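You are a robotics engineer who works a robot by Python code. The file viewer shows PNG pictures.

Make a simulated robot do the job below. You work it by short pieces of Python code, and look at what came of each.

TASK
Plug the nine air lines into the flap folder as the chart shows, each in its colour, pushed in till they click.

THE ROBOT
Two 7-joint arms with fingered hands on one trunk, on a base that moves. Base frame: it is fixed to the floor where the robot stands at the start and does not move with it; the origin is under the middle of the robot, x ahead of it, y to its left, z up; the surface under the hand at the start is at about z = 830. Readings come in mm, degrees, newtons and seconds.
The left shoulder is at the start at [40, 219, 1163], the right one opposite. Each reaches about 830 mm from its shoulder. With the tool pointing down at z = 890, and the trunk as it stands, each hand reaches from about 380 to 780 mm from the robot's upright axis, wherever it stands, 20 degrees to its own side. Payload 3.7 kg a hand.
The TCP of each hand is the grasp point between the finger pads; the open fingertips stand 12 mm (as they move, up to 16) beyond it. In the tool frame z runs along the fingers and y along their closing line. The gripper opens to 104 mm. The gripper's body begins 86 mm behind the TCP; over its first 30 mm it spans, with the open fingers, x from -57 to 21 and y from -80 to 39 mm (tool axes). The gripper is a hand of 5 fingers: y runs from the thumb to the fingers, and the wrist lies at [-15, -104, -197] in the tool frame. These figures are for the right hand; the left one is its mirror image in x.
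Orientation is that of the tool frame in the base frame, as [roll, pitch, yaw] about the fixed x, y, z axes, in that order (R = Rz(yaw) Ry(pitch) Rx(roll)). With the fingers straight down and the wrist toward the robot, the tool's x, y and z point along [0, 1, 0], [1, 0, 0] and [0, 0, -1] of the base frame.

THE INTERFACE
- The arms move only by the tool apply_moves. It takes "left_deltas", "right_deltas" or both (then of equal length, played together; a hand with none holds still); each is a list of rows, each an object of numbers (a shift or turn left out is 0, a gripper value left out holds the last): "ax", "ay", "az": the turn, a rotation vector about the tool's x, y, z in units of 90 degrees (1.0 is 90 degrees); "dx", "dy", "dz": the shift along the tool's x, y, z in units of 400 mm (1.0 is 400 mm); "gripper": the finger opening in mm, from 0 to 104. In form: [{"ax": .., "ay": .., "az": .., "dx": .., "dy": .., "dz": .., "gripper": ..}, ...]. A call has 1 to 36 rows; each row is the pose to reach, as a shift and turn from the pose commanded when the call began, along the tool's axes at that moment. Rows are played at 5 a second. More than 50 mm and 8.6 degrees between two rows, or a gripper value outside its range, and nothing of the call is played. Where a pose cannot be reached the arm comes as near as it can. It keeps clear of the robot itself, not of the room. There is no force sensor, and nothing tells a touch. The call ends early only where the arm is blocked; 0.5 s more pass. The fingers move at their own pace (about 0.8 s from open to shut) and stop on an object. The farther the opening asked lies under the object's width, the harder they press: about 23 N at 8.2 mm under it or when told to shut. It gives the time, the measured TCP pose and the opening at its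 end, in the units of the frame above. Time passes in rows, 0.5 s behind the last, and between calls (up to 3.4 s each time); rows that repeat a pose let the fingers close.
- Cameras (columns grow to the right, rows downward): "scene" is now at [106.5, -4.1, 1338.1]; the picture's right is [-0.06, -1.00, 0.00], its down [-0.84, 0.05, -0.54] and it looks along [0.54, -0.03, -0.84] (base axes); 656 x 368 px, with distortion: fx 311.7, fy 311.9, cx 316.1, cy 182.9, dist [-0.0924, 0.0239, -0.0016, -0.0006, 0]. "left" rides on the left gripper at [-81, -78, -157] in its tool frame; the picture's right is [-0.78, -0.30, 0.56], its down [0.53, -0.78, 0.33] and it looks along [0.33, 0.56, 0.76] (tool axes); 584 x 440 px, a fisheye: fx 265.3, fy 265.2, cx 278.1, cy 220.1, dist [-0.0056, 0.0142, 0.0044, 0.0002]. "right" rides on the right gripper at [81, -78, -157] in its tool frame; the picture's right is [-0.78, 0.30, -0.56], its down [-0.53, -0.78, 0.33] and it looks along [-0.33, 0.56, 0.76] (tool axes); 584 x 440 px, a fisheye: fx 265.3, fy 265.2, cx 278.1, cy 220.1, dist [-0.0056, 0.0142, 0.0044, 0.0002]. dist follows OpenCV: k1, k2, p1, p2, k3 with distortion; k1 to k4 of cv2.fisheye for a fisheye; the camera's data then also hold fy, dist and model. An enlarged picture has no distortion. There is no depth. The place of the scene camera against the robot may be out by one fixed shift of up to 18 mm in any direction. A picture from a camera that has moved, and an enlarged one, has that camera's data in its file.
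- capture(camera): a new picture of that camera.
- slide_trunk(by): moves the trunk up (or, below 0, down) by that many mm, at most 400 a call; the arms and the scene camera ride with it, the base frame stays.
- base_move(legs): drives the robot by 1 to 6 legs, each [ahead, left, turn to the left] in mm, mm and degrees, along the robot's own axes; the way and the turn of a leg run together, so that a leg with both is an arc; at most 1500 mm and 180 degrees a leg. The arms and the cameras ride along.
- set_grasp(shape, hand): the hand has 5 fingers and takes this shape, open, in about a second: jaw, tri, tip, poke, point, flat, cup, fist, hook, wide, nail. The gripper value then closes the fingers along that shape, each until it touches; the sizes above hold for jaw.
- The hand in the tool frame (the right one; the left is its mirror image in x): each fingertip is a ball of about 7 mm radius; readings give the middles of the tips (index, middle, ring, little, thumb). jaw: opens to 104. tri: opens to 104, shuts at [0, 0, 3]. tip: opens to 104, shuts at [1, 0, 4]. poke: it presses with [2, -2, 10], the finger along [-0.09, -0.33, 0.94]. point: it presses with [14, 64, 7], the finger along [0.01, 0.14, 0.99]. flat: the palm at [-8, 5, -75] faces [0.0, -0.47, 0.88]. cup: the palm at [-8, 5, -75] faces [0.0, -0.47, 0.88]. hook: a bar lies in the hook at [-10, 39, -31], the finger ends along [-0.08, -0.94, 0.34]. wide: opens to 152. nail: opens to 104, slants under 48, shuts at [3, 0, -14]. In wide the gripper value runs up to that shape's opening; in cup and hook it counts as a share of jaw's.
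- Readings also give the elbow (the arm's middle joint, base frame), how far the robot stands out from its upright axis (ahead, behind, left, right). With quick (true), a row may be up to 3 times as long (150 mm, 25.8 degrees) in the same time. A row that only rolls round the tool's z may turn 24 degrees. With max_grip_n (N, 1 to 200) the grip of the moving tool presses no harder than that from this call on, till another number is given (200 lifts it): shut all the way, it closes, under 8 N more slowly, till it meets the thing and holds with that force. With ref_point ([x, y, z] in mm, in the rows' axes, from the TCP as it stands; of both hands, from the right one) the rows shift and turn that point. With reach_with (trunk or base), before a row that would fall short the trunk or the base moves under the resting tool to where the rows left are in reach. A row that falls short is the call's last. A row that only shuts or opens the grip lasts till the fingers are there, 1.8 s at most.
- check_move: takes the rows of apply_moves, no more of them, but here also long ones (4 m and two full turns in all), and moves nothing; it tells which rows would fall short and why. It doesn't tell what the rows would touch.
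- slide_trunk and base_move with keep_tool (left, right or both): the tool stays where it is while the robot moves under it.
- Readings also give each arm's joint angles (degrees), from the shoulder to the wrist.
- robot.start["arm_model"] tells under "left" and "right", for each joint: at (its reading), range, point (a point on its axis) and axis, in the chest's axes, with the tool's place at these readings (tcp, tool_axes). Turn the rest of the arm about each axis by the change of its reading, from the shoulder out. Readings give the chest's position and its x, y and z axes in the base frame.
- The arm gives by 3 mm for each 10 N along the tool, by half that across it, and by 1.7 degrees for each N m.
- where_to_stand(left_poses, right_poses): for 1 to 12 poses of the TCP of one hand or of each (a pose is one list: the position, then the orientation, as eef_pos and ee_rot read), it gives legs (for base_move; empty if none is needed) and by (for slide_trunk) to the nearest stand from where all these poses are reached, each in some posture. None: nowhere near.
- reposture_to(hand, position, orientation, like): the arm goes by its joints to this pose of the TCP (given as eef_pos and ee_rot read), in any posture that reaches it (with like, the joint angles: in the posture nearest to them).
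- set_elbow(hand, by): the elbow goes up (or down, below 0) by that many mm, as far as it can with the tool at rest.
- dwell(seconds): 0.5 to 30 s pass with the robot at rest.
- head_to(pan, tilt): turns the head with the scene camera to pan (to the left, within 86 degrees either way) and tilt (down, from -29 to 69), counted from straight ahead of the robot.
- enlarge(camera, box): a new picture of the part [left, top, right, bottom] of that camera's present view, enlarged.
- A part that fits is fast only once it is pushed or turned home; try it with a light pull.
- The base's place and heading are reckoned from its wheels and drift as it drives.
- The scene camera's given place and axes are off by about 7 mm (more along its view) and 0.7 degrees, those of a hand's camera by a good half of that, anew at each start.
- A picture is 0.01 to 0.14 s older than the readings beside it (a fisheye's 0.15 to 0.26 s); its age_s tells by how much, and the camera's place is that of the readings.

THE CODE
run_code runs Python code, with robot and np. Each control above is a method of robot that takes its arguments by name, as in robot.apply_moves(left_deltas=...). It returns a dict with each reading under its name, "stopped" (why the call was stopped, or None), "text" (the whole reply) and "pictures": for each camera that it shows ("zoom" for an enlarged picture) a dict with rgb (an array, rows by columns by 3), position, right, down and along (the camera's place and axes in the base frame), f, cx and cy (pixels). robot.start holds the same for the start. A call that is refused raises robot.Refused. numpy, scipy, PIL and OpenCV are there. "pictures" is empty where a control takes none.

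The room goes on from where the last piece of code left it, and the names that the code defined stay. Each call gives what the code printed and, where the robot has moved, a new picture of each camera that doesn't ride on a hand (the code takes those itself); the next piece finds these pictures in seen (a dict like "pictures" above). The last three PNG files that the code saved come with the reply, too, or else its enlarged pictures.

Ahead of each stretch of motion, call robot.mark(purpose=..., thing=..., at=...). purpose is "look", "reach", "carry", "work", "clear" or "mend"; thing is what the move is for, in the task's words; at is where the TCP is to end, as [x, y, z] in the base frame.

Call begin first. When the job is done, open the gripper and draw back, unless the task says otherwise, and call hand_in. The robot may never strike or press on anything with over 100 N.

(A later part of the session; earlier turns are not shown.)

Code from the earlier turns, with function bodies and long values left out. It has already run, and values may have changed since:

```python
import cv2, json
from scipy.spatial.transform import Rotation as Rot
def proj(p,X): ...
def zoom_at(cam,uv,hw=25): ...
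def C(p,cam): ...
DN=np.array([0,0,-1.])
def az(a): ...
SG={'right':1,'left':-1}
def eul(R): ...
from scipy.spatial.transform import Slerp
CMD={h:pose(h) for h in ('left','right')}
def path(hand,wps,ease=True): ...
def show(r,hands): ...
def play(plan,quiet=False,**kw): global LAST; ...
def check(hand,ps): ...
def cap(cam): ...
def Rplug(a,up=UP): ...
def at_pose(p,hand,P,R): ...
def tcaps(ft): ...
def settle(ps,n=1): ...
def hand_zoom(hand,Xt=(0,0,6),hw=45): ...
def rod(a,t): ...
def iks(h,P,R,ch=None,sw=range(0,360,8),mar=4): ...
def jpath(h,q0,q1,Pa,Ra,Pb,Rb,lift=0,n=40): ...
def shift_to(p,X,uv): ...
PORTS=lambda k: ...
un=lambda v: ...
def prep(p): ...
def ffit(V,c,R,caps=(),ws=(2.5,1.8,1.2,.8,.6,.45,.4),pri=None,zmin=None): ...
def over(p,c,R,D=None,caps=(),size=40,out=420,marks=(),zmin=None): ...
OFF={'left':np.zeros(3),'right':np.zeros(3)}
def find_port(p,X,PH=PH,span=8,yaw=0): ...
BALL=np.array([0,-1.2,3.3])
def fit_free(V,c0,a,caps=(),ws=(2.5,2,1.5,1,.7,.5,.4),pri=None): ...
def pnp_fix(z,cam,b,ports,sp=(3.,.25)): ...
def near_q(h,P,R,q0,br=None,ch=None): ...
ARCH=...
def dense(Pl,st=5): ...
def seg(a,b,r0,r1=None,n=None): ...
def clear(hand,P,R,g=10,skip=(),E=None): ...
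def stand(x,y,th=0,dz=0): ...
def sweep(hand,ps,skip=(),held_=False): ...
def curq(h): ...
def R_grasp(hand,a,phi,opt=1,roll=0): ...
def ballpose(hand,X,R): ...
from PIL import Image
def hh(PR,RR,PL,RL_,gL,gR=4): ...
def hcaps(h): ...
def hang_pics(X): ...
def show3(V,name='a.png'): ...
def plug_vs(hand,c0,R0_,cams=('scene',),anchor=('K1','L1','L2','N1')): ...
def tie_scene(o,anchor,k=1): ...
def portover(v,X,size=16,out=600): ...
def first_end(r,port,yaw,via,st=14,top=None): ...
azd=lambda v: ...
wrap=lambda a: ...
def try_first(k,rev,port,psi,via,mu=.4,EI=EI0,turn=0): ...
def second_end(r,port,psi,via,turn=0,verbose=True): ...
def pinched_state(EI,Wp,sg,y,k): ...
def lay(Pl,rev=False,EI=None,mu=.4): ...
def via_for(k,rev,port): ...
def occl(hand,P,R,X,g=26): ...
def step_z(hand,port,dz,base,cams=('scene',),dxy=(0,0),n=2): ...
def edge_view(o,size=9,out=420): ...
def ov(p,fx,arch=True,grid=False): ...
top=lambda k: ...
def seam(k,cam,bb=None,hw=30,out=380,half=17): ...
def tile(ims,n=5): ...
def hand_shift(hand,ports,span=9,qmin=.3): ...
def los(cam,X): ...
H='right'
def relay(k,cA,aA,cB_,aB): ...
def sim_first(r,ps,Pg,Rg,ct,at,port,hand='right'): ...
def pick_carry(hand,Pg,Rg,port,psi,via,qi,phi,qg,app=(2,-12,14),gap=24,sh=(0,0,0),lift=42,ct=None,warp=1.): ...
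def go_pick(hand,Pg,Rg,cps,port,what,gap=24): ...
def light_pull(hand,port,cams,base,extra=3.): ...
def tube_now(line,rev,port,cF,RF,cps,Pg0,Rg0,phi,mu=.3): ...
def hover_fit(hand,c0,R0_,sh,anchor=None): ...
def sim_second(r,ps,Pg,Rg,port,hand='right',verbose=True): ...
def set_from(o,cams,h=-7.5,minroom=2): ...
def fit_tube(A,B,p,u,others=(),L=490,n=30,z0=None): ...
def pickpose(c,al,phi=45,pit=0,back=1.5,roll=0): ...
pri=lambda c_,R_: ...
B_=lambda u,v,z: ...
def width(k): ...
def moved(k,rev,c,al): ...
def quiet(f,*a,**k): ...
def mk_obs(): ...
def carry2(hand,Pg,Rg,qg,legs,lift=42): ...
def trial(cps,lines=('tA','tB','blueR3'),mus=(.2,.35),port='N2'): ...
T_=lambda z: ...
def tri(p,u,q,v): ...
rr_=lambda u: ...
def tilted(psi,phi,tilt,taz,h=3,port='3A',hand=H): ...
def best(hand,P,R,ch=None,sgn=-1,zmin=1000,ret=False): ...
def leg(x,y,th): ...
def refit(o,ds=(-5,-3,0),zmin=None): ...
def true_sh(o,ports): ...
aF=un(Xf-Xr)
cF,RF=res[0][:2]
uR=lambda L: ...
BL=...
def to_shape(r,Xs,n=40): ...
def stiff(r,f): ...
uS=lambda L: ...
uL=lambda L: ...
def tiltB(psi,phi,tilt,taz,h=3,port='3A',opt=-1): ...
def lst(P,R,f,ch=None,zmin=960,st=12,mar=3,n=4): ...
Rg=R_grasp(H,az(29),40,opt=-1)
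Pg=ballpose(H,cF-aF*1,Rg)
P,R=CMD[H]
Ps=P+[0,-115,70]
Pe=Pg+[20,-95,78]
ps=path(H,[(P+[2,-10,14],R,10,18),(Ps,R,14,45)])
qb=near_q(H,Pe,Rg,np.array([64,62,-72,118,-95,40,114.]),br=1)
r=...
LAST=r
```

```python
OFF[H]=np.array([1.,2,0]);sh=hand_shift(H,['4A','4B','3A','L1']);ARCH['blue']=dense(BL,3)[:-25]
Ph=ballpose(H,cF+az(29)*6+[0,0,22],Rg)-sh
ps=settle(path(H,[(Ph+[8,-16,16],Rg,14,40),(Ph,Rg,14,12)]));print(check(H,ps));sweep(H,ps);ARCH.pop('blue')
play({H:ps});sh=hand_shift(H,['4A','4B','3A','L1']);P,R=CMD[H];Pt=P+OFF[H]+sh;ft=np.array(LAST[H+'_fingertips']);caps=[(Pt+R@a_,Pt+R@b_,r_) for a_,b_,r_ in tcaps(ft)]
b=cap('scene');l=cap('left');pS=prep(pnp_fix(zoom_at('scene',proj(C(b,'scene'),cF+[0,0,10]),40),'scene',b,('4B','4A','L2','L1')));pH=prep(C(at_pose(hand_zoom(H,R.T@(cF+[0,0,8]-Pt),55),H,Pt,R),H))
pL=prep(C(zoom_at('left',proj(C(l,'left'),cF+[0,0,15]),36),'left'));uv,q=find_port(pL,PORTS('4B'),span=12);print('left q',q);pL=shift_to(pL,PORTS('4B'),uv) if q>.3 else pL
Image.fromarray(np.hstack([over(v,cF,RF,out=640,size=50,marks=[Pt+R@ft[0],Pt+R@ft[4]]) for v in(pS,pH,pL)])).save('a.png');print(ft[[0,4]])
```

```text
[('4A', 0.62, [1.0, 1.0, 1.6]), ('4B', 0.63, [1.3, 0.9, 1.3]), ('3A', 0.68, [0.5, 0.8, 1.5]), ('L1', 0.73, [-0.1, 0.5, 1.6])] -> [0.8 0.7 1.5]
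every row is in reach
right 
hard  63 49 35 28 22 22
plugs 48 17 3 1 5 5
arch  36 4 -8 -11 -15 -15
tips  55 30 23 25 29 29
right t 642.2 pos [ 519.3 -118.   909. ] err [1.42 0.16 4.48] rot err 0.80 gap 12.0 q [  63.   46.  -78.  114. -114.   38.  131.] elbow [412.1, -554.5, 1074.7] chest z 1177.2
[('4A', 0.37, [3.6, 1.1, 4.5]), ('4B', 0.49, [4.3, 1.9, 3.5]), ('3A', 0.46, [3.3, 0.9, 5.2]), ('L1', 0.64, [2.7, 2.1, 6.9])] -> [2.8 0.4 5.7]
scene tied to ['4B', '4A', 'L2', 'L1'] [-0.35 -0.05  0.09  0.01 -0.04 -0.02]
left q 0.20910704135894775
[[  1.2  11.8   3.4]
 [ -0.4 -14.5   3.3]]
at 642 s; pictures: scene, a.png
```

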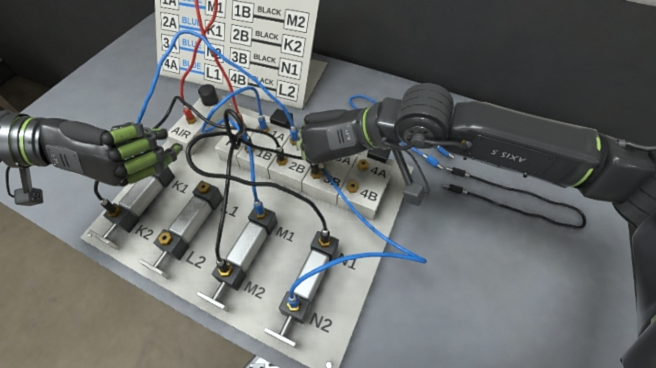

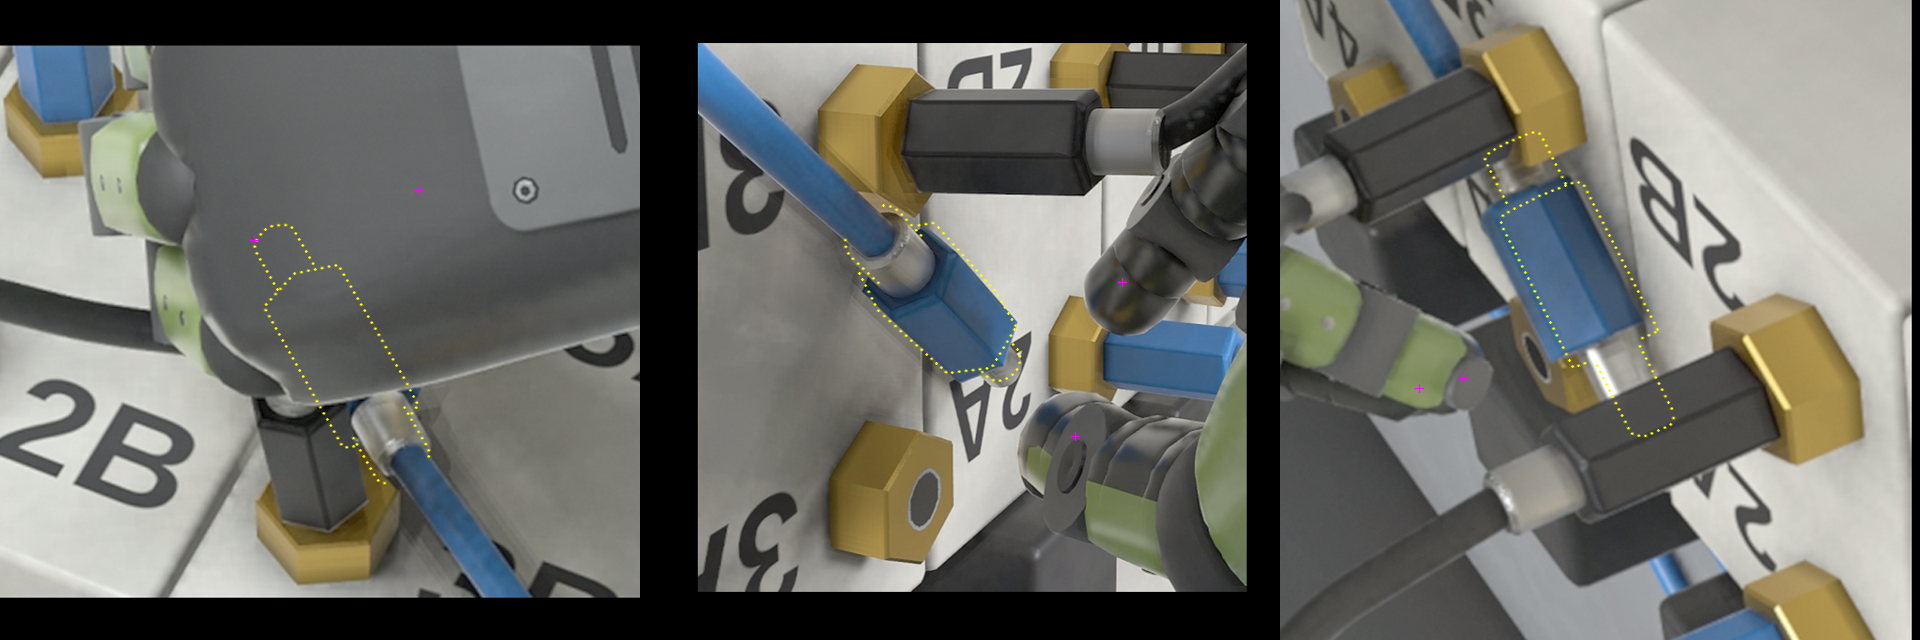

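```python
def hand_model(hand,g=10):
    h=g/2+3;op=10 if g>11 else 0
    S=seg((1,h+12,-16),(3,h+26,-42),9)+seg((3,h+26,-42),(8,25,-88),11)+seg((0,-h-14,-18),(0,-h-26,-42),10)+seg((0,-h-26,-42),(0,-45,-85),13,17)
    for x,z_ in((-10,0),(-28,-5),(-46,-10)): S+=seg((x*.85,-2,-59+z_+op),(x,30,-50+z_+op*.4),9)+seg((x,30,-50+z_+op*.4),(x,22,-92+z_),11)
    for x in(-36,-16,2): S+=seg((x,12,-100),(x*.6-6,-45,-132),21)
    S+=seg((-15,-55,-140),(-15,-80,-170),38,42)+[np.r_[-15,-104,-197,55]]+[np.r_[84,-84,-168,24]]+seg((70,-90,-175),(20,-100,-190),12)
    S=np.array(S);S[:,0]*=SG[hand];return S
ARCH['blue']=dense(BL,3)[:-25]
for phi in(-10,0,10):
  for dy in(-15,-8,0):
    R_=R_grasp(H,az(37+dy),phi,opt=-1);P_=ballpose(H,cF-aF*1,R_);print('pick',phi,dy,np.round(clear(H,P_+OFF[H],R_,13)),lst(P_,R_,lambda q:q[5]>0 and q[4]<0,n=2))
for c_,al_ in(((505,-160),25),((508,-165),20),((505,-170),15)):
    R_=R_grasp(H,az(al_),42,opt=-1);P_=ballpose(H,np.r_[c_,881.5],R_);print('pivoted',c_,al_,np.round(clear(H,P_+OFF[H],R_,6)),lst(P_,R_,lambda q:q[5]>0 and q[4]<0,n=2))
ARCH.pop('blue');
```

```text
pick -10 -15 [ 8. -5. -7. 45.] [44, 1, -17, 75, -124, 112, 123] z961 [104, 17, -137, 75, -13, 49, 99] z1237
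pick -10 -8 [ 7. -4. -5. 50.] [48, 6, -27, 71, -113, 108, 120] z980 [102, 15, -135, 71, -14, 55, 95] z1230
pick -10 0 [ 7.  3. -0.  5.] [50, 4, -28, 66, -114, 112, 112] z990 [101, 12, -134, 66, -15, 62, 90] z1222
pick 0 -15 [10.  7.  3.  0.] [46, 17, -38, 86, -108, 92, 129] z977 [108, 19, -139, 86, -14, 34, 95] z1259
pick 0 -8 [9. 9. 4. 0.] [44, 10, -28, 83, -115, 103, 119] z962 [107, 18, -138, 83, -14, 41, 89] z1253
pick 0 0 [8. 8. 2. 0.] [46, 8, -28, 78, -114, 107, 111] z970 [105, 17, -137, 78, -14, 48, 84] z1246
pick 10 -15 [ 11.  11. -13.  45.] [42, 21, -38, 96, -112, 86, 128] z965 [112, 21, -141, 96, -15, 20, 91] z1273
pick 10 -8 [  9.   8. -13.  45.] [44, 20, -38, 93, -109, 89, 120] z969 [110, 21, -141, 93, -13, 27, 82] z1268
pick 10 0 [  7.   5. -13.  55.] [45, 18, -38, 89, -106, 92, 112] z974 [109, 20, -140, 89, -12, 34, 75] z1262
pivoted (505, -160) 25 [11. 11.  3.  0.] [27, 43, -43, 121, -125, 53, 119] z968 [70, 54, -95, 121, -134, 27, 151] z1107
pivoted (508, -165) 20 [ 9. 13.  7.  0.] [27, 43, -44, 123, -131, 53, 127] z969 [71, 54, -97, 123, -144, 30, 164] z1108
pivoted (505, -170) 15 [ 9. 15. -5. 35.] [27, 43, -45, 126, -139, 54, 137] z969 [54, 53, -78, 126, -146, 40, 161] z1060
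at 642 s; pictures: none, as the robot has not moved
```

```python
ARCH['blue']=dense(BL,3)[:-25];P,R=CMD[H];sh=np.array([1.5,.7,2.]);Rg=R_grasp(H,az(29),-1,opt=-1);Ph=ballpose(H,cF+az(29)*0+[0,0,19],Rg)-sh
w=[(P+[8,-16,14],R,14,14),(P+[18,-45,24],None,14,30)]
w[1]=(w[1][0],Slerp([0,1],Rot.from_matrix([R,Rg]))(.55).as_matrix(),14,30)
ps=settle(path(H,w+[(Ph+az(-61)*28+[0,0,14],Rg,13,25),(Ph+az(-61)*6+[0,0,7],Rg,13,15),(Ph,Rg,13,9)]));t=check(H,ps);print(len(ps),t);sweep(H,ps)
cl=np.array([clear(H,p+OFF[H]+sh,r,g) for p,r,g in ps]);ARCH.pop('blue');print(cl[3:].min(0))
```

```text
11 every row is in reach
right 
hard  29 38 44 47 49 44 40 36 31 24 24
plugs 0 4 12 21 27 21 15 9 9 10 10
arch  -11 -11 -3 7 14 10 10 9 7 5 5
tips  24 25 29 35 39 33 28 23 22 27 27
[26.52 10.91  7.32  0.  ]
at 642 s; pictures: scene
```

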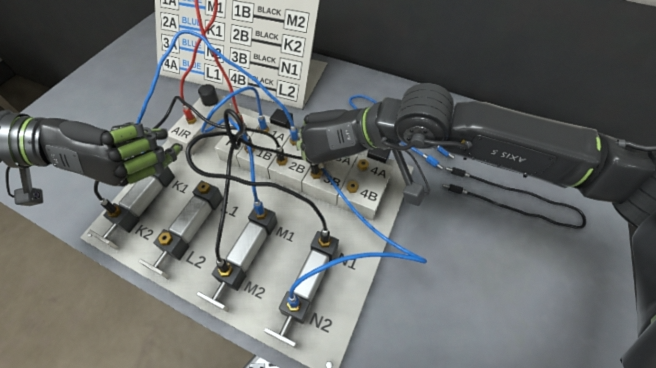

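```python
robot.mark(purpose='mend',thing='blue air line plug that slipped onto the valve block',at=list(Ph))
play({H:ps[:6]});b=cap('scene');pSf=C(b,'scene')
im=cv2.resize(b['rgb'][40:270,180:400],None,fx=4,fy=4,interpolation=cv2.INTER_CUBIC)
for k,v in ARCH.items(): cv2.polylines(im,[((proj(pSf,v)-[180,40])*4+1.5).astype(np.int32)],False,(255,255,0),1)
Image.fromarray(np.hstack([im,cv2.resize(cap('right')['rgb'][:,60:540],(1004,920))])).save('a.png');rest=ps[6:]
```

```text
right t 644.0 pos [ 531.5 -154.5  923.8] err [-0.25 -0.44  1.46] rot err 0.40 gap 12.1 q [ 74.  39. -77.  93. -76.  65. 120.] elbow [440.6, -514.2, 1110.9] chest z 1178.1
at 644 s; pictures: scene, a.png
```

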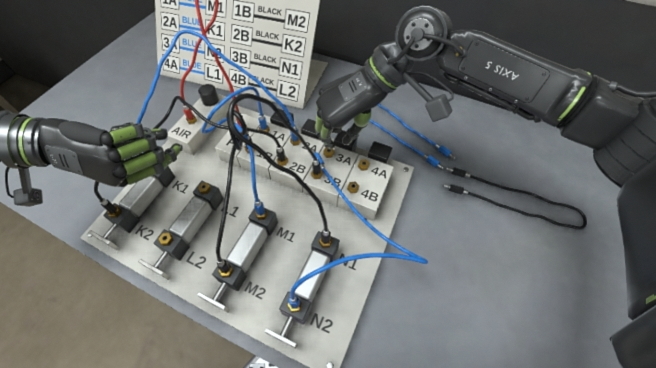

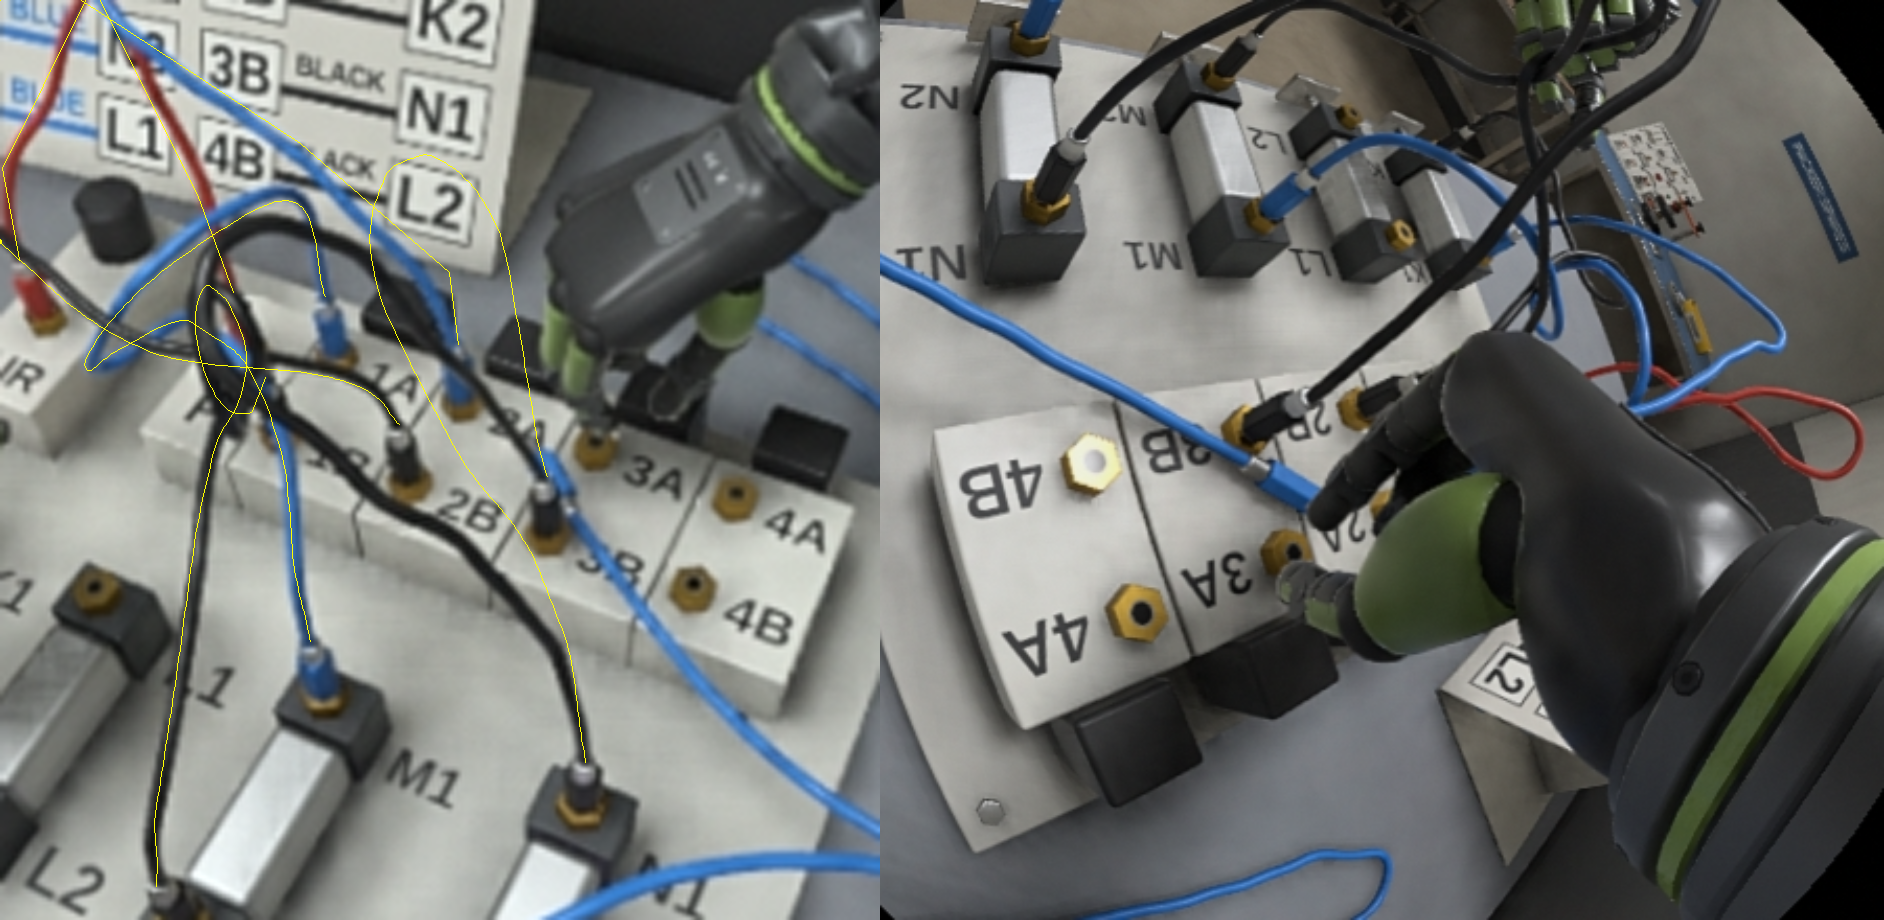

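```python
play({H:rest});sh=hand_shift(H,['4A','4B','3A','L1']);P,R=CMD[H];Pt=P+OFF[H]+sh;ft=np.array(LAST[H+'_fingertips']);caps=[(Pt+R@a_,Pt+R@b_,r_) for a_,b_,r_ in tcaps(ft)]
b=cap('scene');l=cap('left');pS=prep(pnp_fix(zoom_at('scene',proj(C(b,'scene'),cF+[0,0,10]),40),'scene',b,('4B','4A','L2','L1')));pH=prep(C(at_pose(hand_zoom(H,R.T@(cF+[0,0,8]-Pt),55),H,Pt,R),H))
pL=prep(C(zoom_at('left',proj(C(l,'left'),cF+[0,0,15]),36),'left'));uv,q=find_port(pL,PORTS('3A'),span=12);print('left q',q);pL=shift_to(pL,PORTS('3A'),uv) if q>.3 else pL
c_,R_,s_,cost=max([ffit([pH],cF+d,RF,caps,ws=(1.5,1,.6,.4),pri=lambda c,R:np.array([(c[2]-881.3)/.4,R[2,0]/.02])) for d in np.array([[0,0,0],[2,1,0],[-2,-1,0],[1,-2,0],[-1,2,0.]])],key=lambda x:x[2]);print(c_.round(1),eul(R_).round(1),cost)
Image.fromarray(np.hstack([over(v,c_,R_,out=640,size=50,marks=[Pt+R@ft[0],Pt+R@ft[4]]) for v in(pS,pH,pL)])).save('a.png');print(ft[[0,4]],(Pt+R@BALL).round(1))
```

```text
right t 645.5 pos [ 512.3 -119.1  901.7] err [-1.51  0.88 -0.14] rot err 0.22 gap 12.1 q [ 74.  30. -79.  84. -74.  69. 124.] elbow [452.6, -468.5, 1102.5] chest z 1178.1
[('4A', 0.73, [0.3, 1.4, 0.2]), ('4B', 0.46, [0.3, 1.1, 0.2]), ('3A', 0.51, [-0.0, 1.2, 0.6]), ('L1', 0.67, [-0.3, 0.1, 0.2])] -> [ 0.1  1.3 -0. ]
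scene tied to ['4B', '4A', 'L2', 'L1'] [-0.21 -0.14  0.11  0.02 -0.02 -0.01]
left q 0.3946663439273834
[ 518.  -117.9  881.2] [11.5  0.4 37.6] [(77, 119)]
[[  1.4  14.2   3.9]
 [  0.1 -14.6   3.4]] [ 515.5 -117.8  898.5]
at 645 s; pictures: scene, a.png
```

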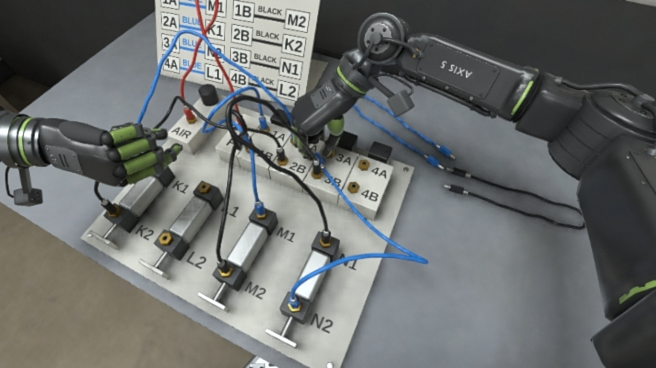

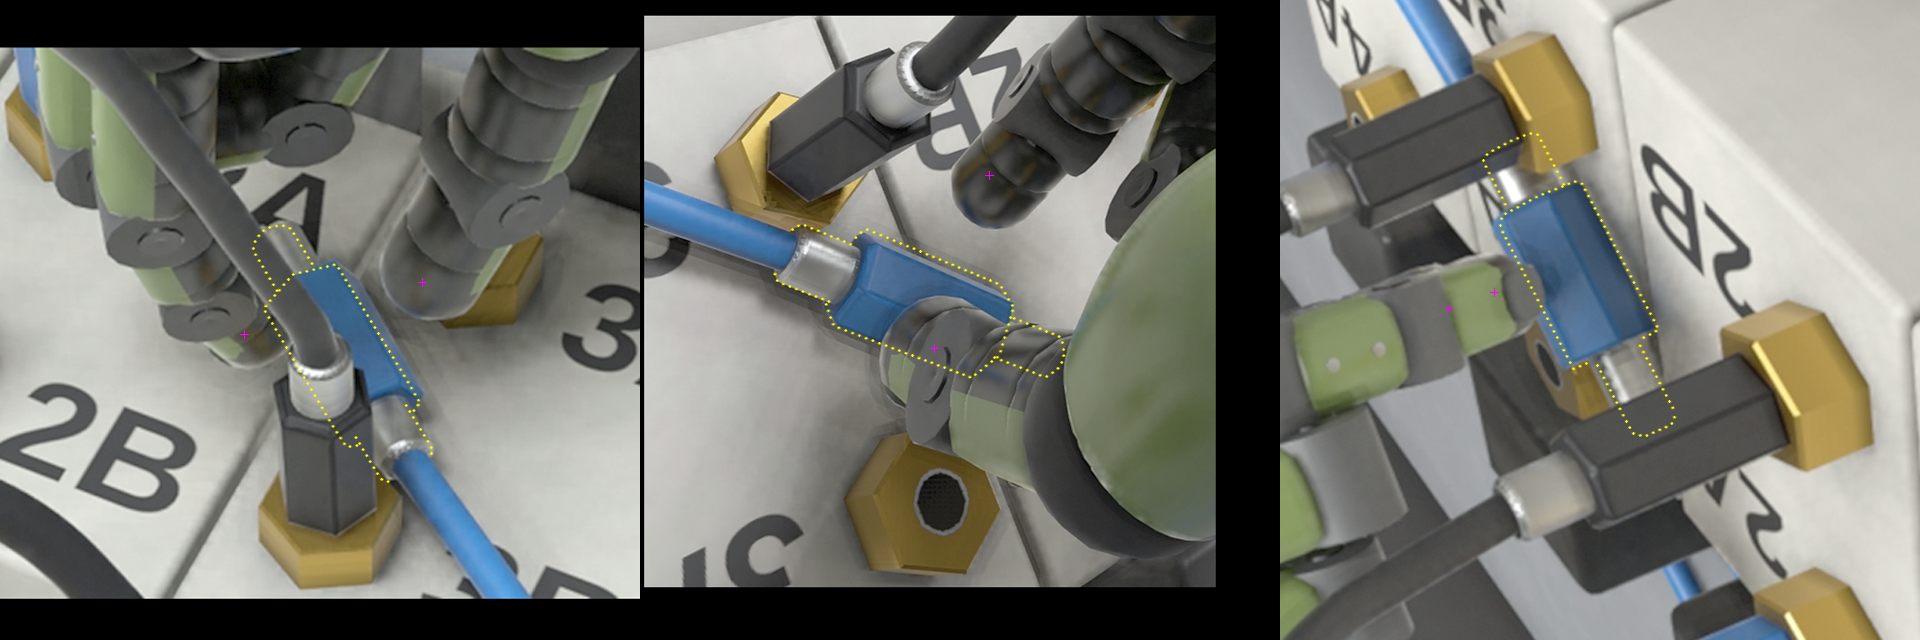

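```python
cF=np.array([517.2,-118.6,881.2]);aF=az(37);sh=np.array([.1,1.2,0.]);P,R=CMD[H];X_=cF-aF*1.8+[0,0,.3];P1=ballpose(H,X_,R)-sh;R2_=R_grasp(H,az(35),-1,opt=-1);P2=ballpose(H,X_+az(-53)*.7,R2_)-sh
ps=[(P+[0,0,-2],R,19),(P1+[0,0,12],R,19),(P1+[0,0,8],R,19),(P1+[0,0,4],R,19),(P1,R,19),(P1,R,19),(P2,R2_,0),(P2,R2_,0)]
play({H:ps},max_grip_n=9)
def in_hand(ports,cams,c0,R0_,anchor=('4B','4A','L2','L1'),lport='3A',size=40,ay=(0,)):
    sh=hand_shift(H,ports);P,R=CMD[H];Pt=P+OFF[H]+sh;ft=np.array(LAST[H+'_fingertips']);caps=[(Pt+R@a_,Pt+R@b_,r_) for a_,b_,r_ in tcaps(ft)];V=[]
    for cam in cams:
        if cam==H: V.append(prep(C(at_pose(hand_zoom(H,R.T@(c0-Pt),48),H,Pt,R),H)));continue
        b=cap(cam);z=zoom_at(cam,proj(C(b,cam),c0),40 if cam=='scene' else 36)
        if cam=='scene': V.append(prep(quiet(pnp_fix,z,'scene',b,anchor)))
        else: p=prep(C(z,cam));uv,q=find_port(p,PORTS(lport),span=12);V.append(shift_to(p,PORTS(lport),uv) if q>.3 else p)
    res=sorted([fit_free(V,c0+d,un(R0_[:,0]+R[:,1]*k),caps,ws=(1.6,1.1,.7,.5,.4)) for d in np.array([[0,0,0],[2,0,0],[-2,0,0],[0,2,0],[0,-2,0.],[0,0,-2],[0,0,2]]) for k in ay],key=lambda x:-x[2]);c,Rr,s_,cost=res[0]
    ct,at=R.T@(c-Pt),R.T@Rr[:,0];n=un(np.cross(at,[0,1,0]));n=n*np.sign(n[2]+1e-9) if abs(n[2])>.3 else n;m=ft[[0,4]].mean(0)
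    print('plug',c.round(1),eul(Rr).round(1),cost,'ct',ct.round(1),'at',at.round(2),'| plug beyond the tips %.1f, tips along %.1f'%((ct-m)@n,(m-ct)@at),'tips',ft[[0,4]].ravel())
    Image.fromarray(np.hstack([over(v,c,Rr,caps=caps,out=600,size=size,marks=[Pt+R@ft[0],Pt+R@ft[4]]) for v in V])).save('a.png');return dict(c=c,Rr=Rr,ct=ct,at=at,sh=sh,Pt=Pt,R=R,ft=ft)
g1=in_hand(['4A','4B','3A','L1'],(H,'scene','left'),cF,Rplug(az(36)))
```

```text
right t 647.5 pos [ 513.8 -122.5  885.5] err [-0.64 -0.07  0.7 ] rot err 0.10 gap 6.3 q [ 72.  28. -79.  80. -72.  72. 116.] elbow [450.8, -455.5, 1091.1] chest z 1178.1
[('4A', 0.59, [0.6, 1.7, 0.3]), ('4B', 0.35, [0.7, 1.7, 0.2]), ('3A', 0.33, [0.6, 1.4, 1.0]), ('L1', 0.59, [1.3, 0.7, 0.5])] -> [0.7 1.8 0.1]
plug [ 519.4 -117.9  881.3] [52.9 -1.7 37.2] [(101, 144), (20, 82), (46, 105)] ct [-3.2 -1.3  3.6] at [-1.    0.04 -0.05] | plug beyond the tips -0.5, tips along -3.6 tips [  0.8  11.1   5.4   0.  -13.2   3.1]
at 647 s; pictures: scene, a.png
```

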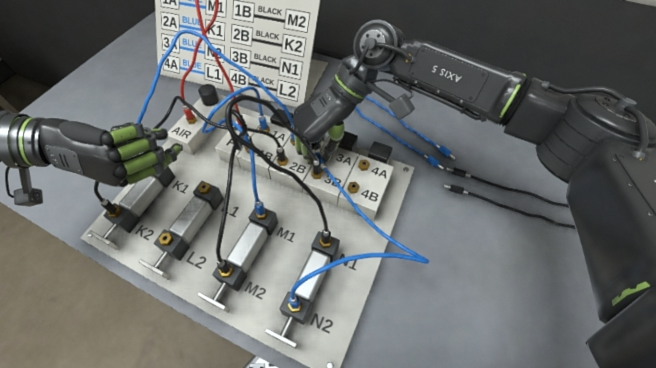

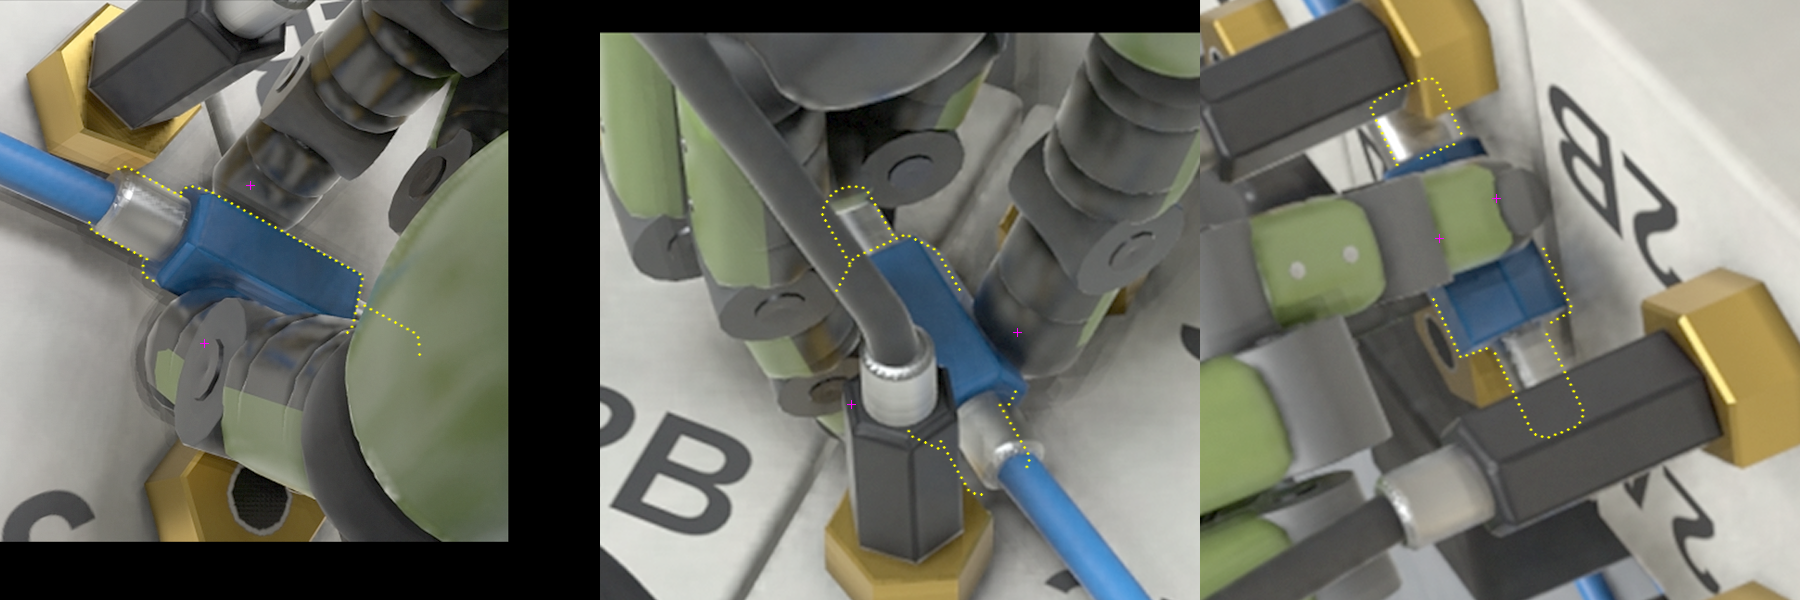

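```python
m=g1['ft'][[0,4]].mean(0);P,R=CMD[H];M0=P+R@m;M1=M0+[505-515.8,-161.6+120.5,0];print((M0+OFF[H]+g1['sh']).round(1))
Rv=R_grasp(H,az(27),-1,opt=-1);pm=lambda M,R_:(M-R_@m,R_,0)
ps=path(H,[pm(M0+[0,-1,11],R)+(11,),pm(M1+[0,0,11],Rv)+(21,),pm(M1+[0,0,.5],Rv)+(6,)])+[pm(M1+[0,0,.3],R_grasp(H,az(27),f,opt=-1)) for f in(4,11,18.5,26,33.5,40,43)]
t=check(H,ps);print(len(ps),t);sweep(H,ps)
if 'every row' in t:
    robot.mark(purpose='mend',thing='blue air line plug, turned in the pinch on the valve block',at=list(ps[-1][0]));play({H:ps})
    P,R=CMD[H];g2=in_hand(['4A','4B','3A','L1'],(H,'scene','left'),M1+OFF[H]+g1['sh']+az(27)*3.5,Rplug(az(27)))
```

```text
[ 516.3 -119.8  880.6]
12 every row is in reach
right 
hard  18 18 21 16 11 11 11 11 11 11 11 10
plugs 5 -5 2 1 -1 0 2 4 8 12 15 17
arch  4 -6 0 2 1 0 1 2 2 4 5 7
tips  32 32 40 45 49 49 49 49 49 49 49 49
right t 650.5 pos [ 500.8 -164.5  885.1] err [-0.26  0.41  0.86] rot err 0.32 gap 4.8 q [  58.   55.  -80.  122. -125.   32.  136.] elbow [378.3, -597.8, 1071.9] chest z 1173.3
[('4A', 0.39, [0.8, -0.1, 1.5]), ('L1', 0.54, [2.1, -0.1, -0.2])] -> [1.9 0.7 0.5]
plug [ 510.8 -160.1  881.3] [55.1  2.6 25.6] [(44, 62), (1, 78), (34, 91)] ct [-2.7 -1.2  7.4] at [-0.7  -0.02  0.71] | plug beyond the tips -0.4, tips along -5.8 tips [  2.4   6.8   3.7   0.9 -11.1   3.3]
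at 651 s; pictures: scene, a.png
```

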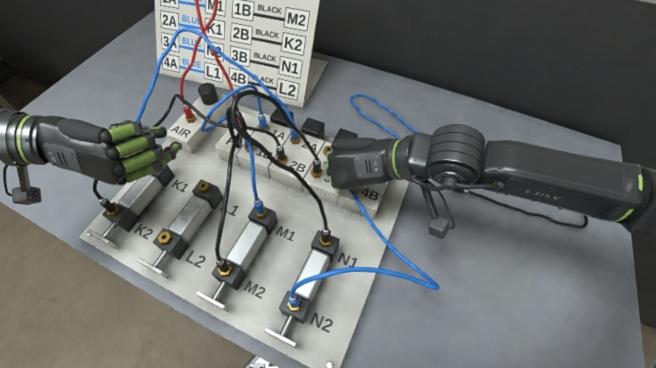

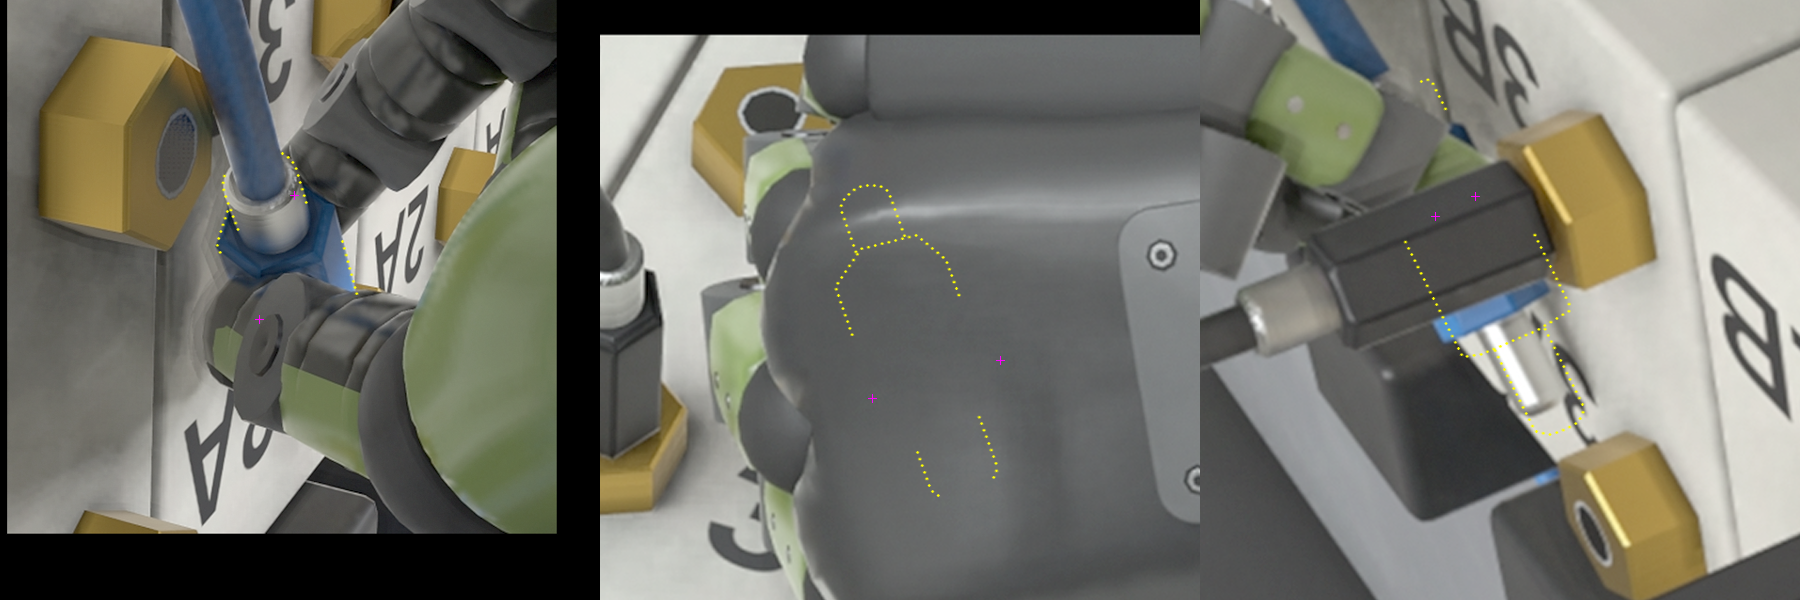

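```python
print(robot.check_move(right_deltas=[{'dx':0.0}])['text'][:260])
Pt,R=g2['Pt'],g2['R'];c0=g2['c']-az(27)*3
pH=prep(C(at_pose(hand_zoom(H,R.T@(c0-Pt),30),H,Pt,R),H));l=cap('left');p=prep(C(zoom_at('left',proj(C(l,'left'),c0+[10,5,0]),30),'left'));uv,q=find_port(p,PORTS('3A'),span=12);pL=shift_to(p,PORTS('3A'),uv);print(q)
ft=g2['ft'];caps=[(Pt+R@a_,Pt+R@b_,r_) for a_,b_,r_ in tcaps(ft)]+[(PORTS('3B'),top('3B'),8.)]
res=sorted([ffit([pH,pL],c0+az(27)*i+[0,0,k],rod(az(27),np.radians(ro))@Rplug(az(27+j)*np.cos(pt)+DN*np.sin(pt)),caps,ws=(1.6,1.1,.7,.5)) for i in(-2,1) for k in(0,2.5) for j in(-5,3) for pt in(-.2,0) for ro in(0,.5)],key=lambda x:-x[2])
for c,Rr,s_,cost in res[:3]: print(c.round(1),eul(Rr).round(1),cost,[(np.c_[Rr[:,0],az(117),np.cross(Rr[:,0],az(117))].T@(Pt+R@ft[i]-c)).round(1) for i in(0,4)])
c,Rr=res[0][:2];Image.fromarray(np.hstack([over(v,c,Rr,caps=caps,out=900,size=s,marks=[Pt+R@ft[0],Pt+R@ft[4]]) for v,s in((pH,24),(pL,40))])).save('a.png')
```

```text
every row is in reach
right fingertips at the last pose, as now bent (base frame): [[499.0, -157.0, 880.0], [474.0, -182.0, 930.0], [482.0, -180.0, 947.0], [486.0, -180.0, 959.0], [508.0, -174.0, 882.0]]
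0.7314466238021851
[ 508.  -161.3  881.3] [-1.4  1.2 28.3] [(37, 106), (42, 86)] [array([-3. ,  7.8, -0.9]), array([ -2.7, -10.1,   0.4])]
[ 508.  -161.3  881.3] [-2.   1.2 28.2] [(36, 106), (42, 86)] [array([-3.1,  7.9, -0.9]), array([ -2.6, -10. ,   0.4])]
[ 507.2 -161.6  881.2] [-2.6 -0.7 21.7] [(38, 101), (37, 78)] [array([-3.1,  7.7, -0.8]), array([ -0.6, -10.2,   0.5])]
at 651 s; pictures: scene, a.png
```

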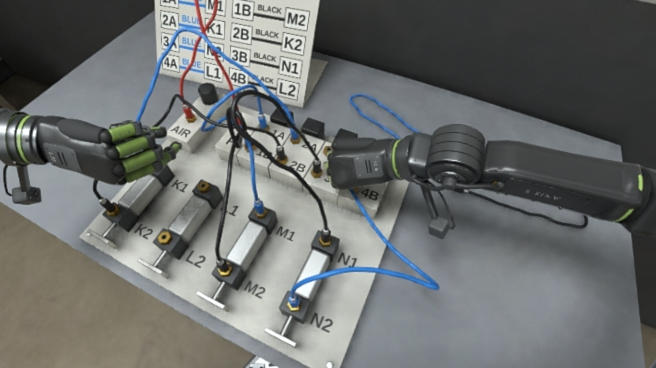

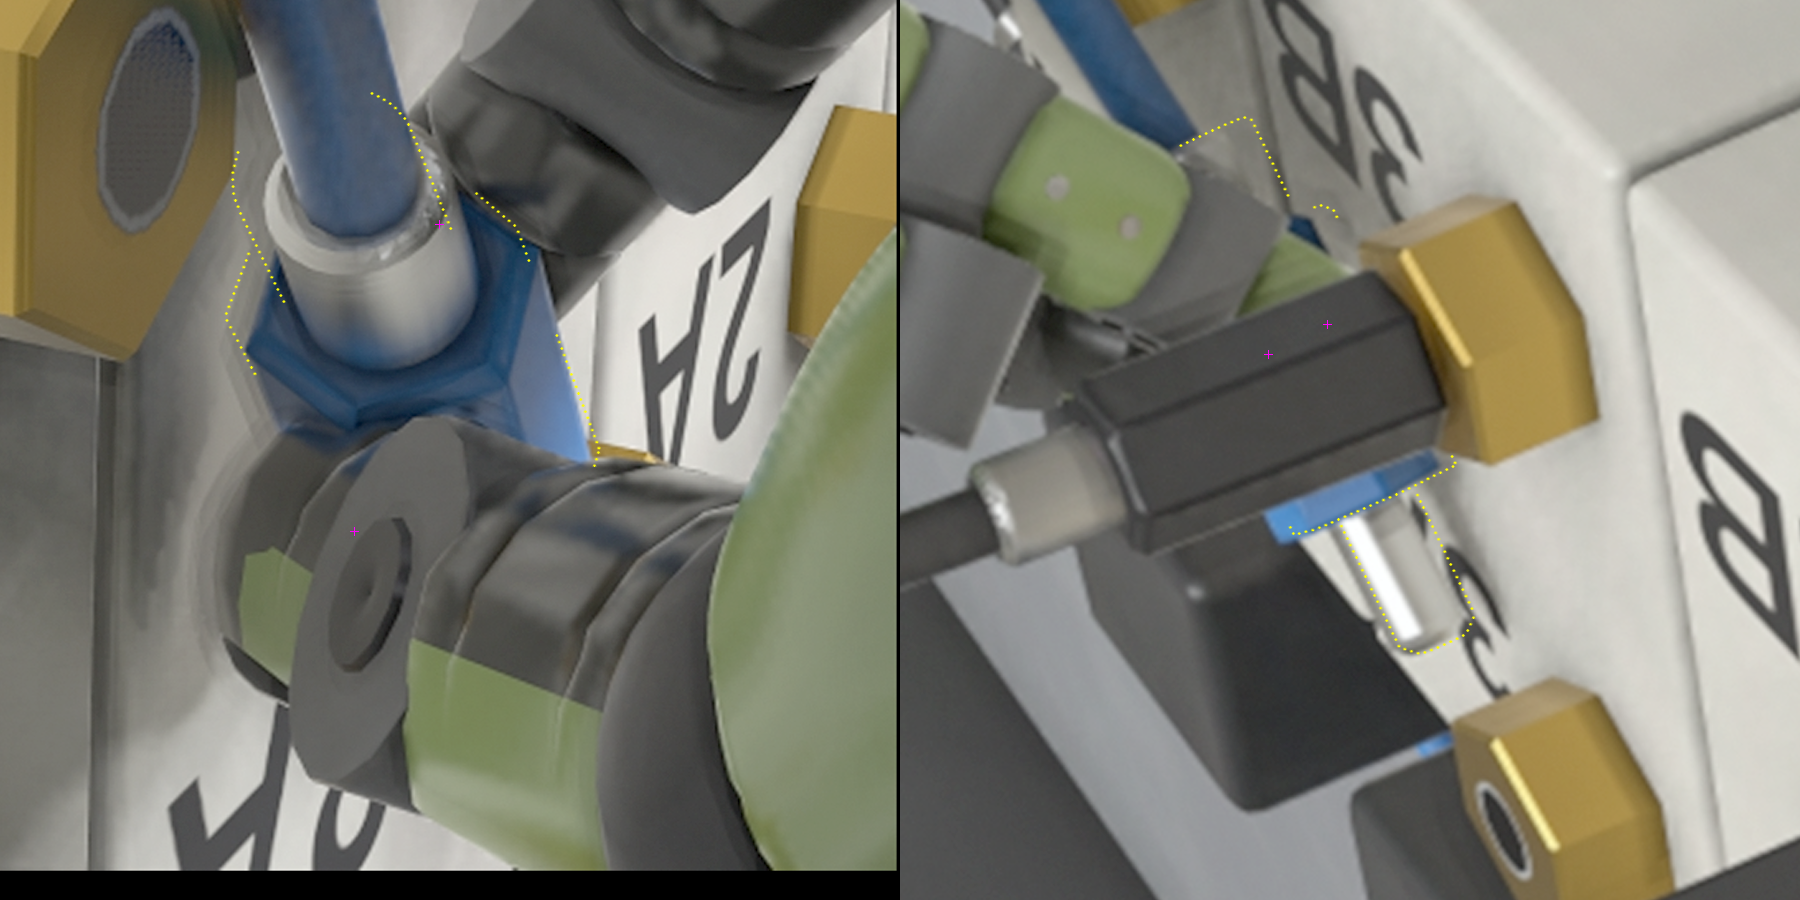

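```python
P,R=CMD[H];m=g2['ft'][[0,4]].mean(0);M0=P+R@m;sh=np.array([1.2,.5,.5]);al=31;a=az(al);cT=PORTS('4B')+a*25.5-az(al+90)*14;cT[2]=881.3;M1=cT-a*3-OFF[H]-sh;M1[2]=M0[2]+.6;Rb=R_grasp(H,a,43,opt=-1);print(cT.round(1),(M1-M0).round(1))
ps=path(H,[pm(M0+[0,0,10],R)+(10,),pm(M1+az(al-90)*2+[0,0,10],Rb)+(16,),pm(M1+az(al-90)*1+[0,0,1],Rb)+(9,)])+[pm(M1,Rb)]
t=check(H,ps);print(len(ps),t);sweep(H,ps)
if 'every row' in t:
    robot.mark(purpose='mend',thing='blue air line plug, gripped anew on the valve block',at=list(ps[-1][0]));play({H:ps})
    g2=in_hand(['4A','3A','L1'],(H,'left'),cT+[0,0,1],Rplug(a))
```

```text
[ 502.5 -191.   881.3] [ -5.4 -28.8   0.6]
5 every row is in reach
right 
hard  17 12 10 1 0
plugs 17 33 49 45 44
arch  8 24 40 39 38
tips  42 53 66 70 70
right t 652.7 pos [ 495.7 -194.1  885.4] err [ 0.12 -0.27  0.56] rot err 0.10 gap 4.2 q [  61.   62.  -85.  123. -111.   26.  121.] elbow [366.0, -624.4, 1095.1] chest z 1176.3
[('4A', 0.39, [1.0, -0.2, 1.5]), ('L1', 0.5, [3.1, -0.0, 0.2])] -> [2.4 1.1 0.6]
plug [ 502.9 -191.4  883. ] [50.   3.7 30.9] [(55, 89), (32, 77)] ct [-0.5 -2.6  3.8] at [-0.69 -0.    0.73] | plug beyond the tips -1.0, tips along -1.4 tips [  2.4   6.8   3.7  -0.2 -11.7   3.2]
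at 653 s; pictures: scene, a.png
```

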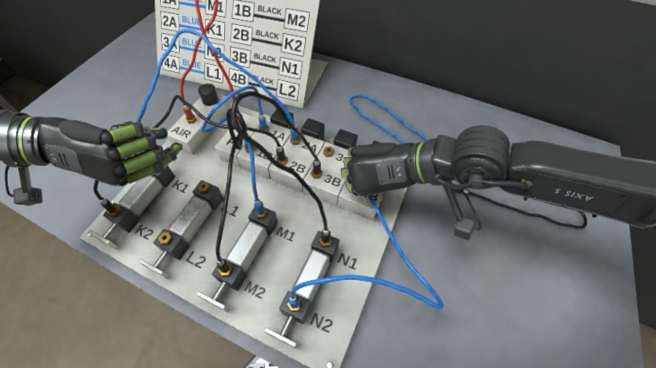

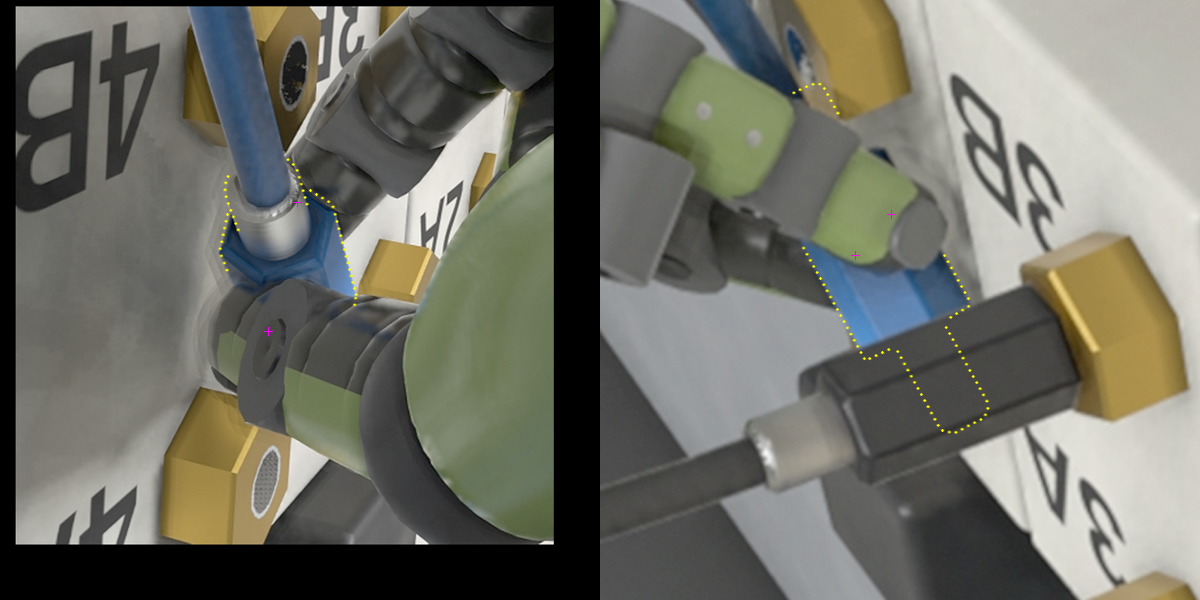

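```python
P,R=CMD[H];play({H:[(P,R,16),(P,R,16)]});print(robot.check_move(right_deltas=[{'dx':0.0}])['text'][:220])
g3=in_hand(['4A','3A','L1'],(H,'left'),np.array([501.5,-191.5,881.]),Rplug(az(33)),ay=(0,-.1))
```

```text
right t 654.1 pos [ 495.8 -194.2  885.5] err [ 0.22 -0.37  0.66] rot err 0.10 gap 14.6 q [  61.   62.  -85.  123. -111.   26.  121.] elbow [364.6, -624.8, 1096.5] chest z 1176.3
every row is in reach
right fingertips at the last pose, as now bent (base frame): [[490.0, -180.0, 881.0], [473.0, -212.0, 928.0], [480.0, -210.0, 944.0], [485.0, -209.0, 958.0], [506.0, -206.0, 883.0]]
[('4A', 0.31, [1.0, 0.2, 2.3]), ('3A', 0.3, [1.4, -0.4, 1.8]), ('L1', 0.52, [2.8, 0.0, 0.6])] -> [2.3 1.3 1.3]
plug [ 502.  -192.1  882.8] [-9.7  2.8 25.8] [(45, 111), (36, 86)] ct [ 1.  -3.   3.7] at [-0.69 -0.09  0.71] | plug beyond the tips 1.0, tips along -0.3 tips [  0.8  15.7   3.2  -0.3 -16.1   2.7]
at 654 s; pictures: scene, a.png
```

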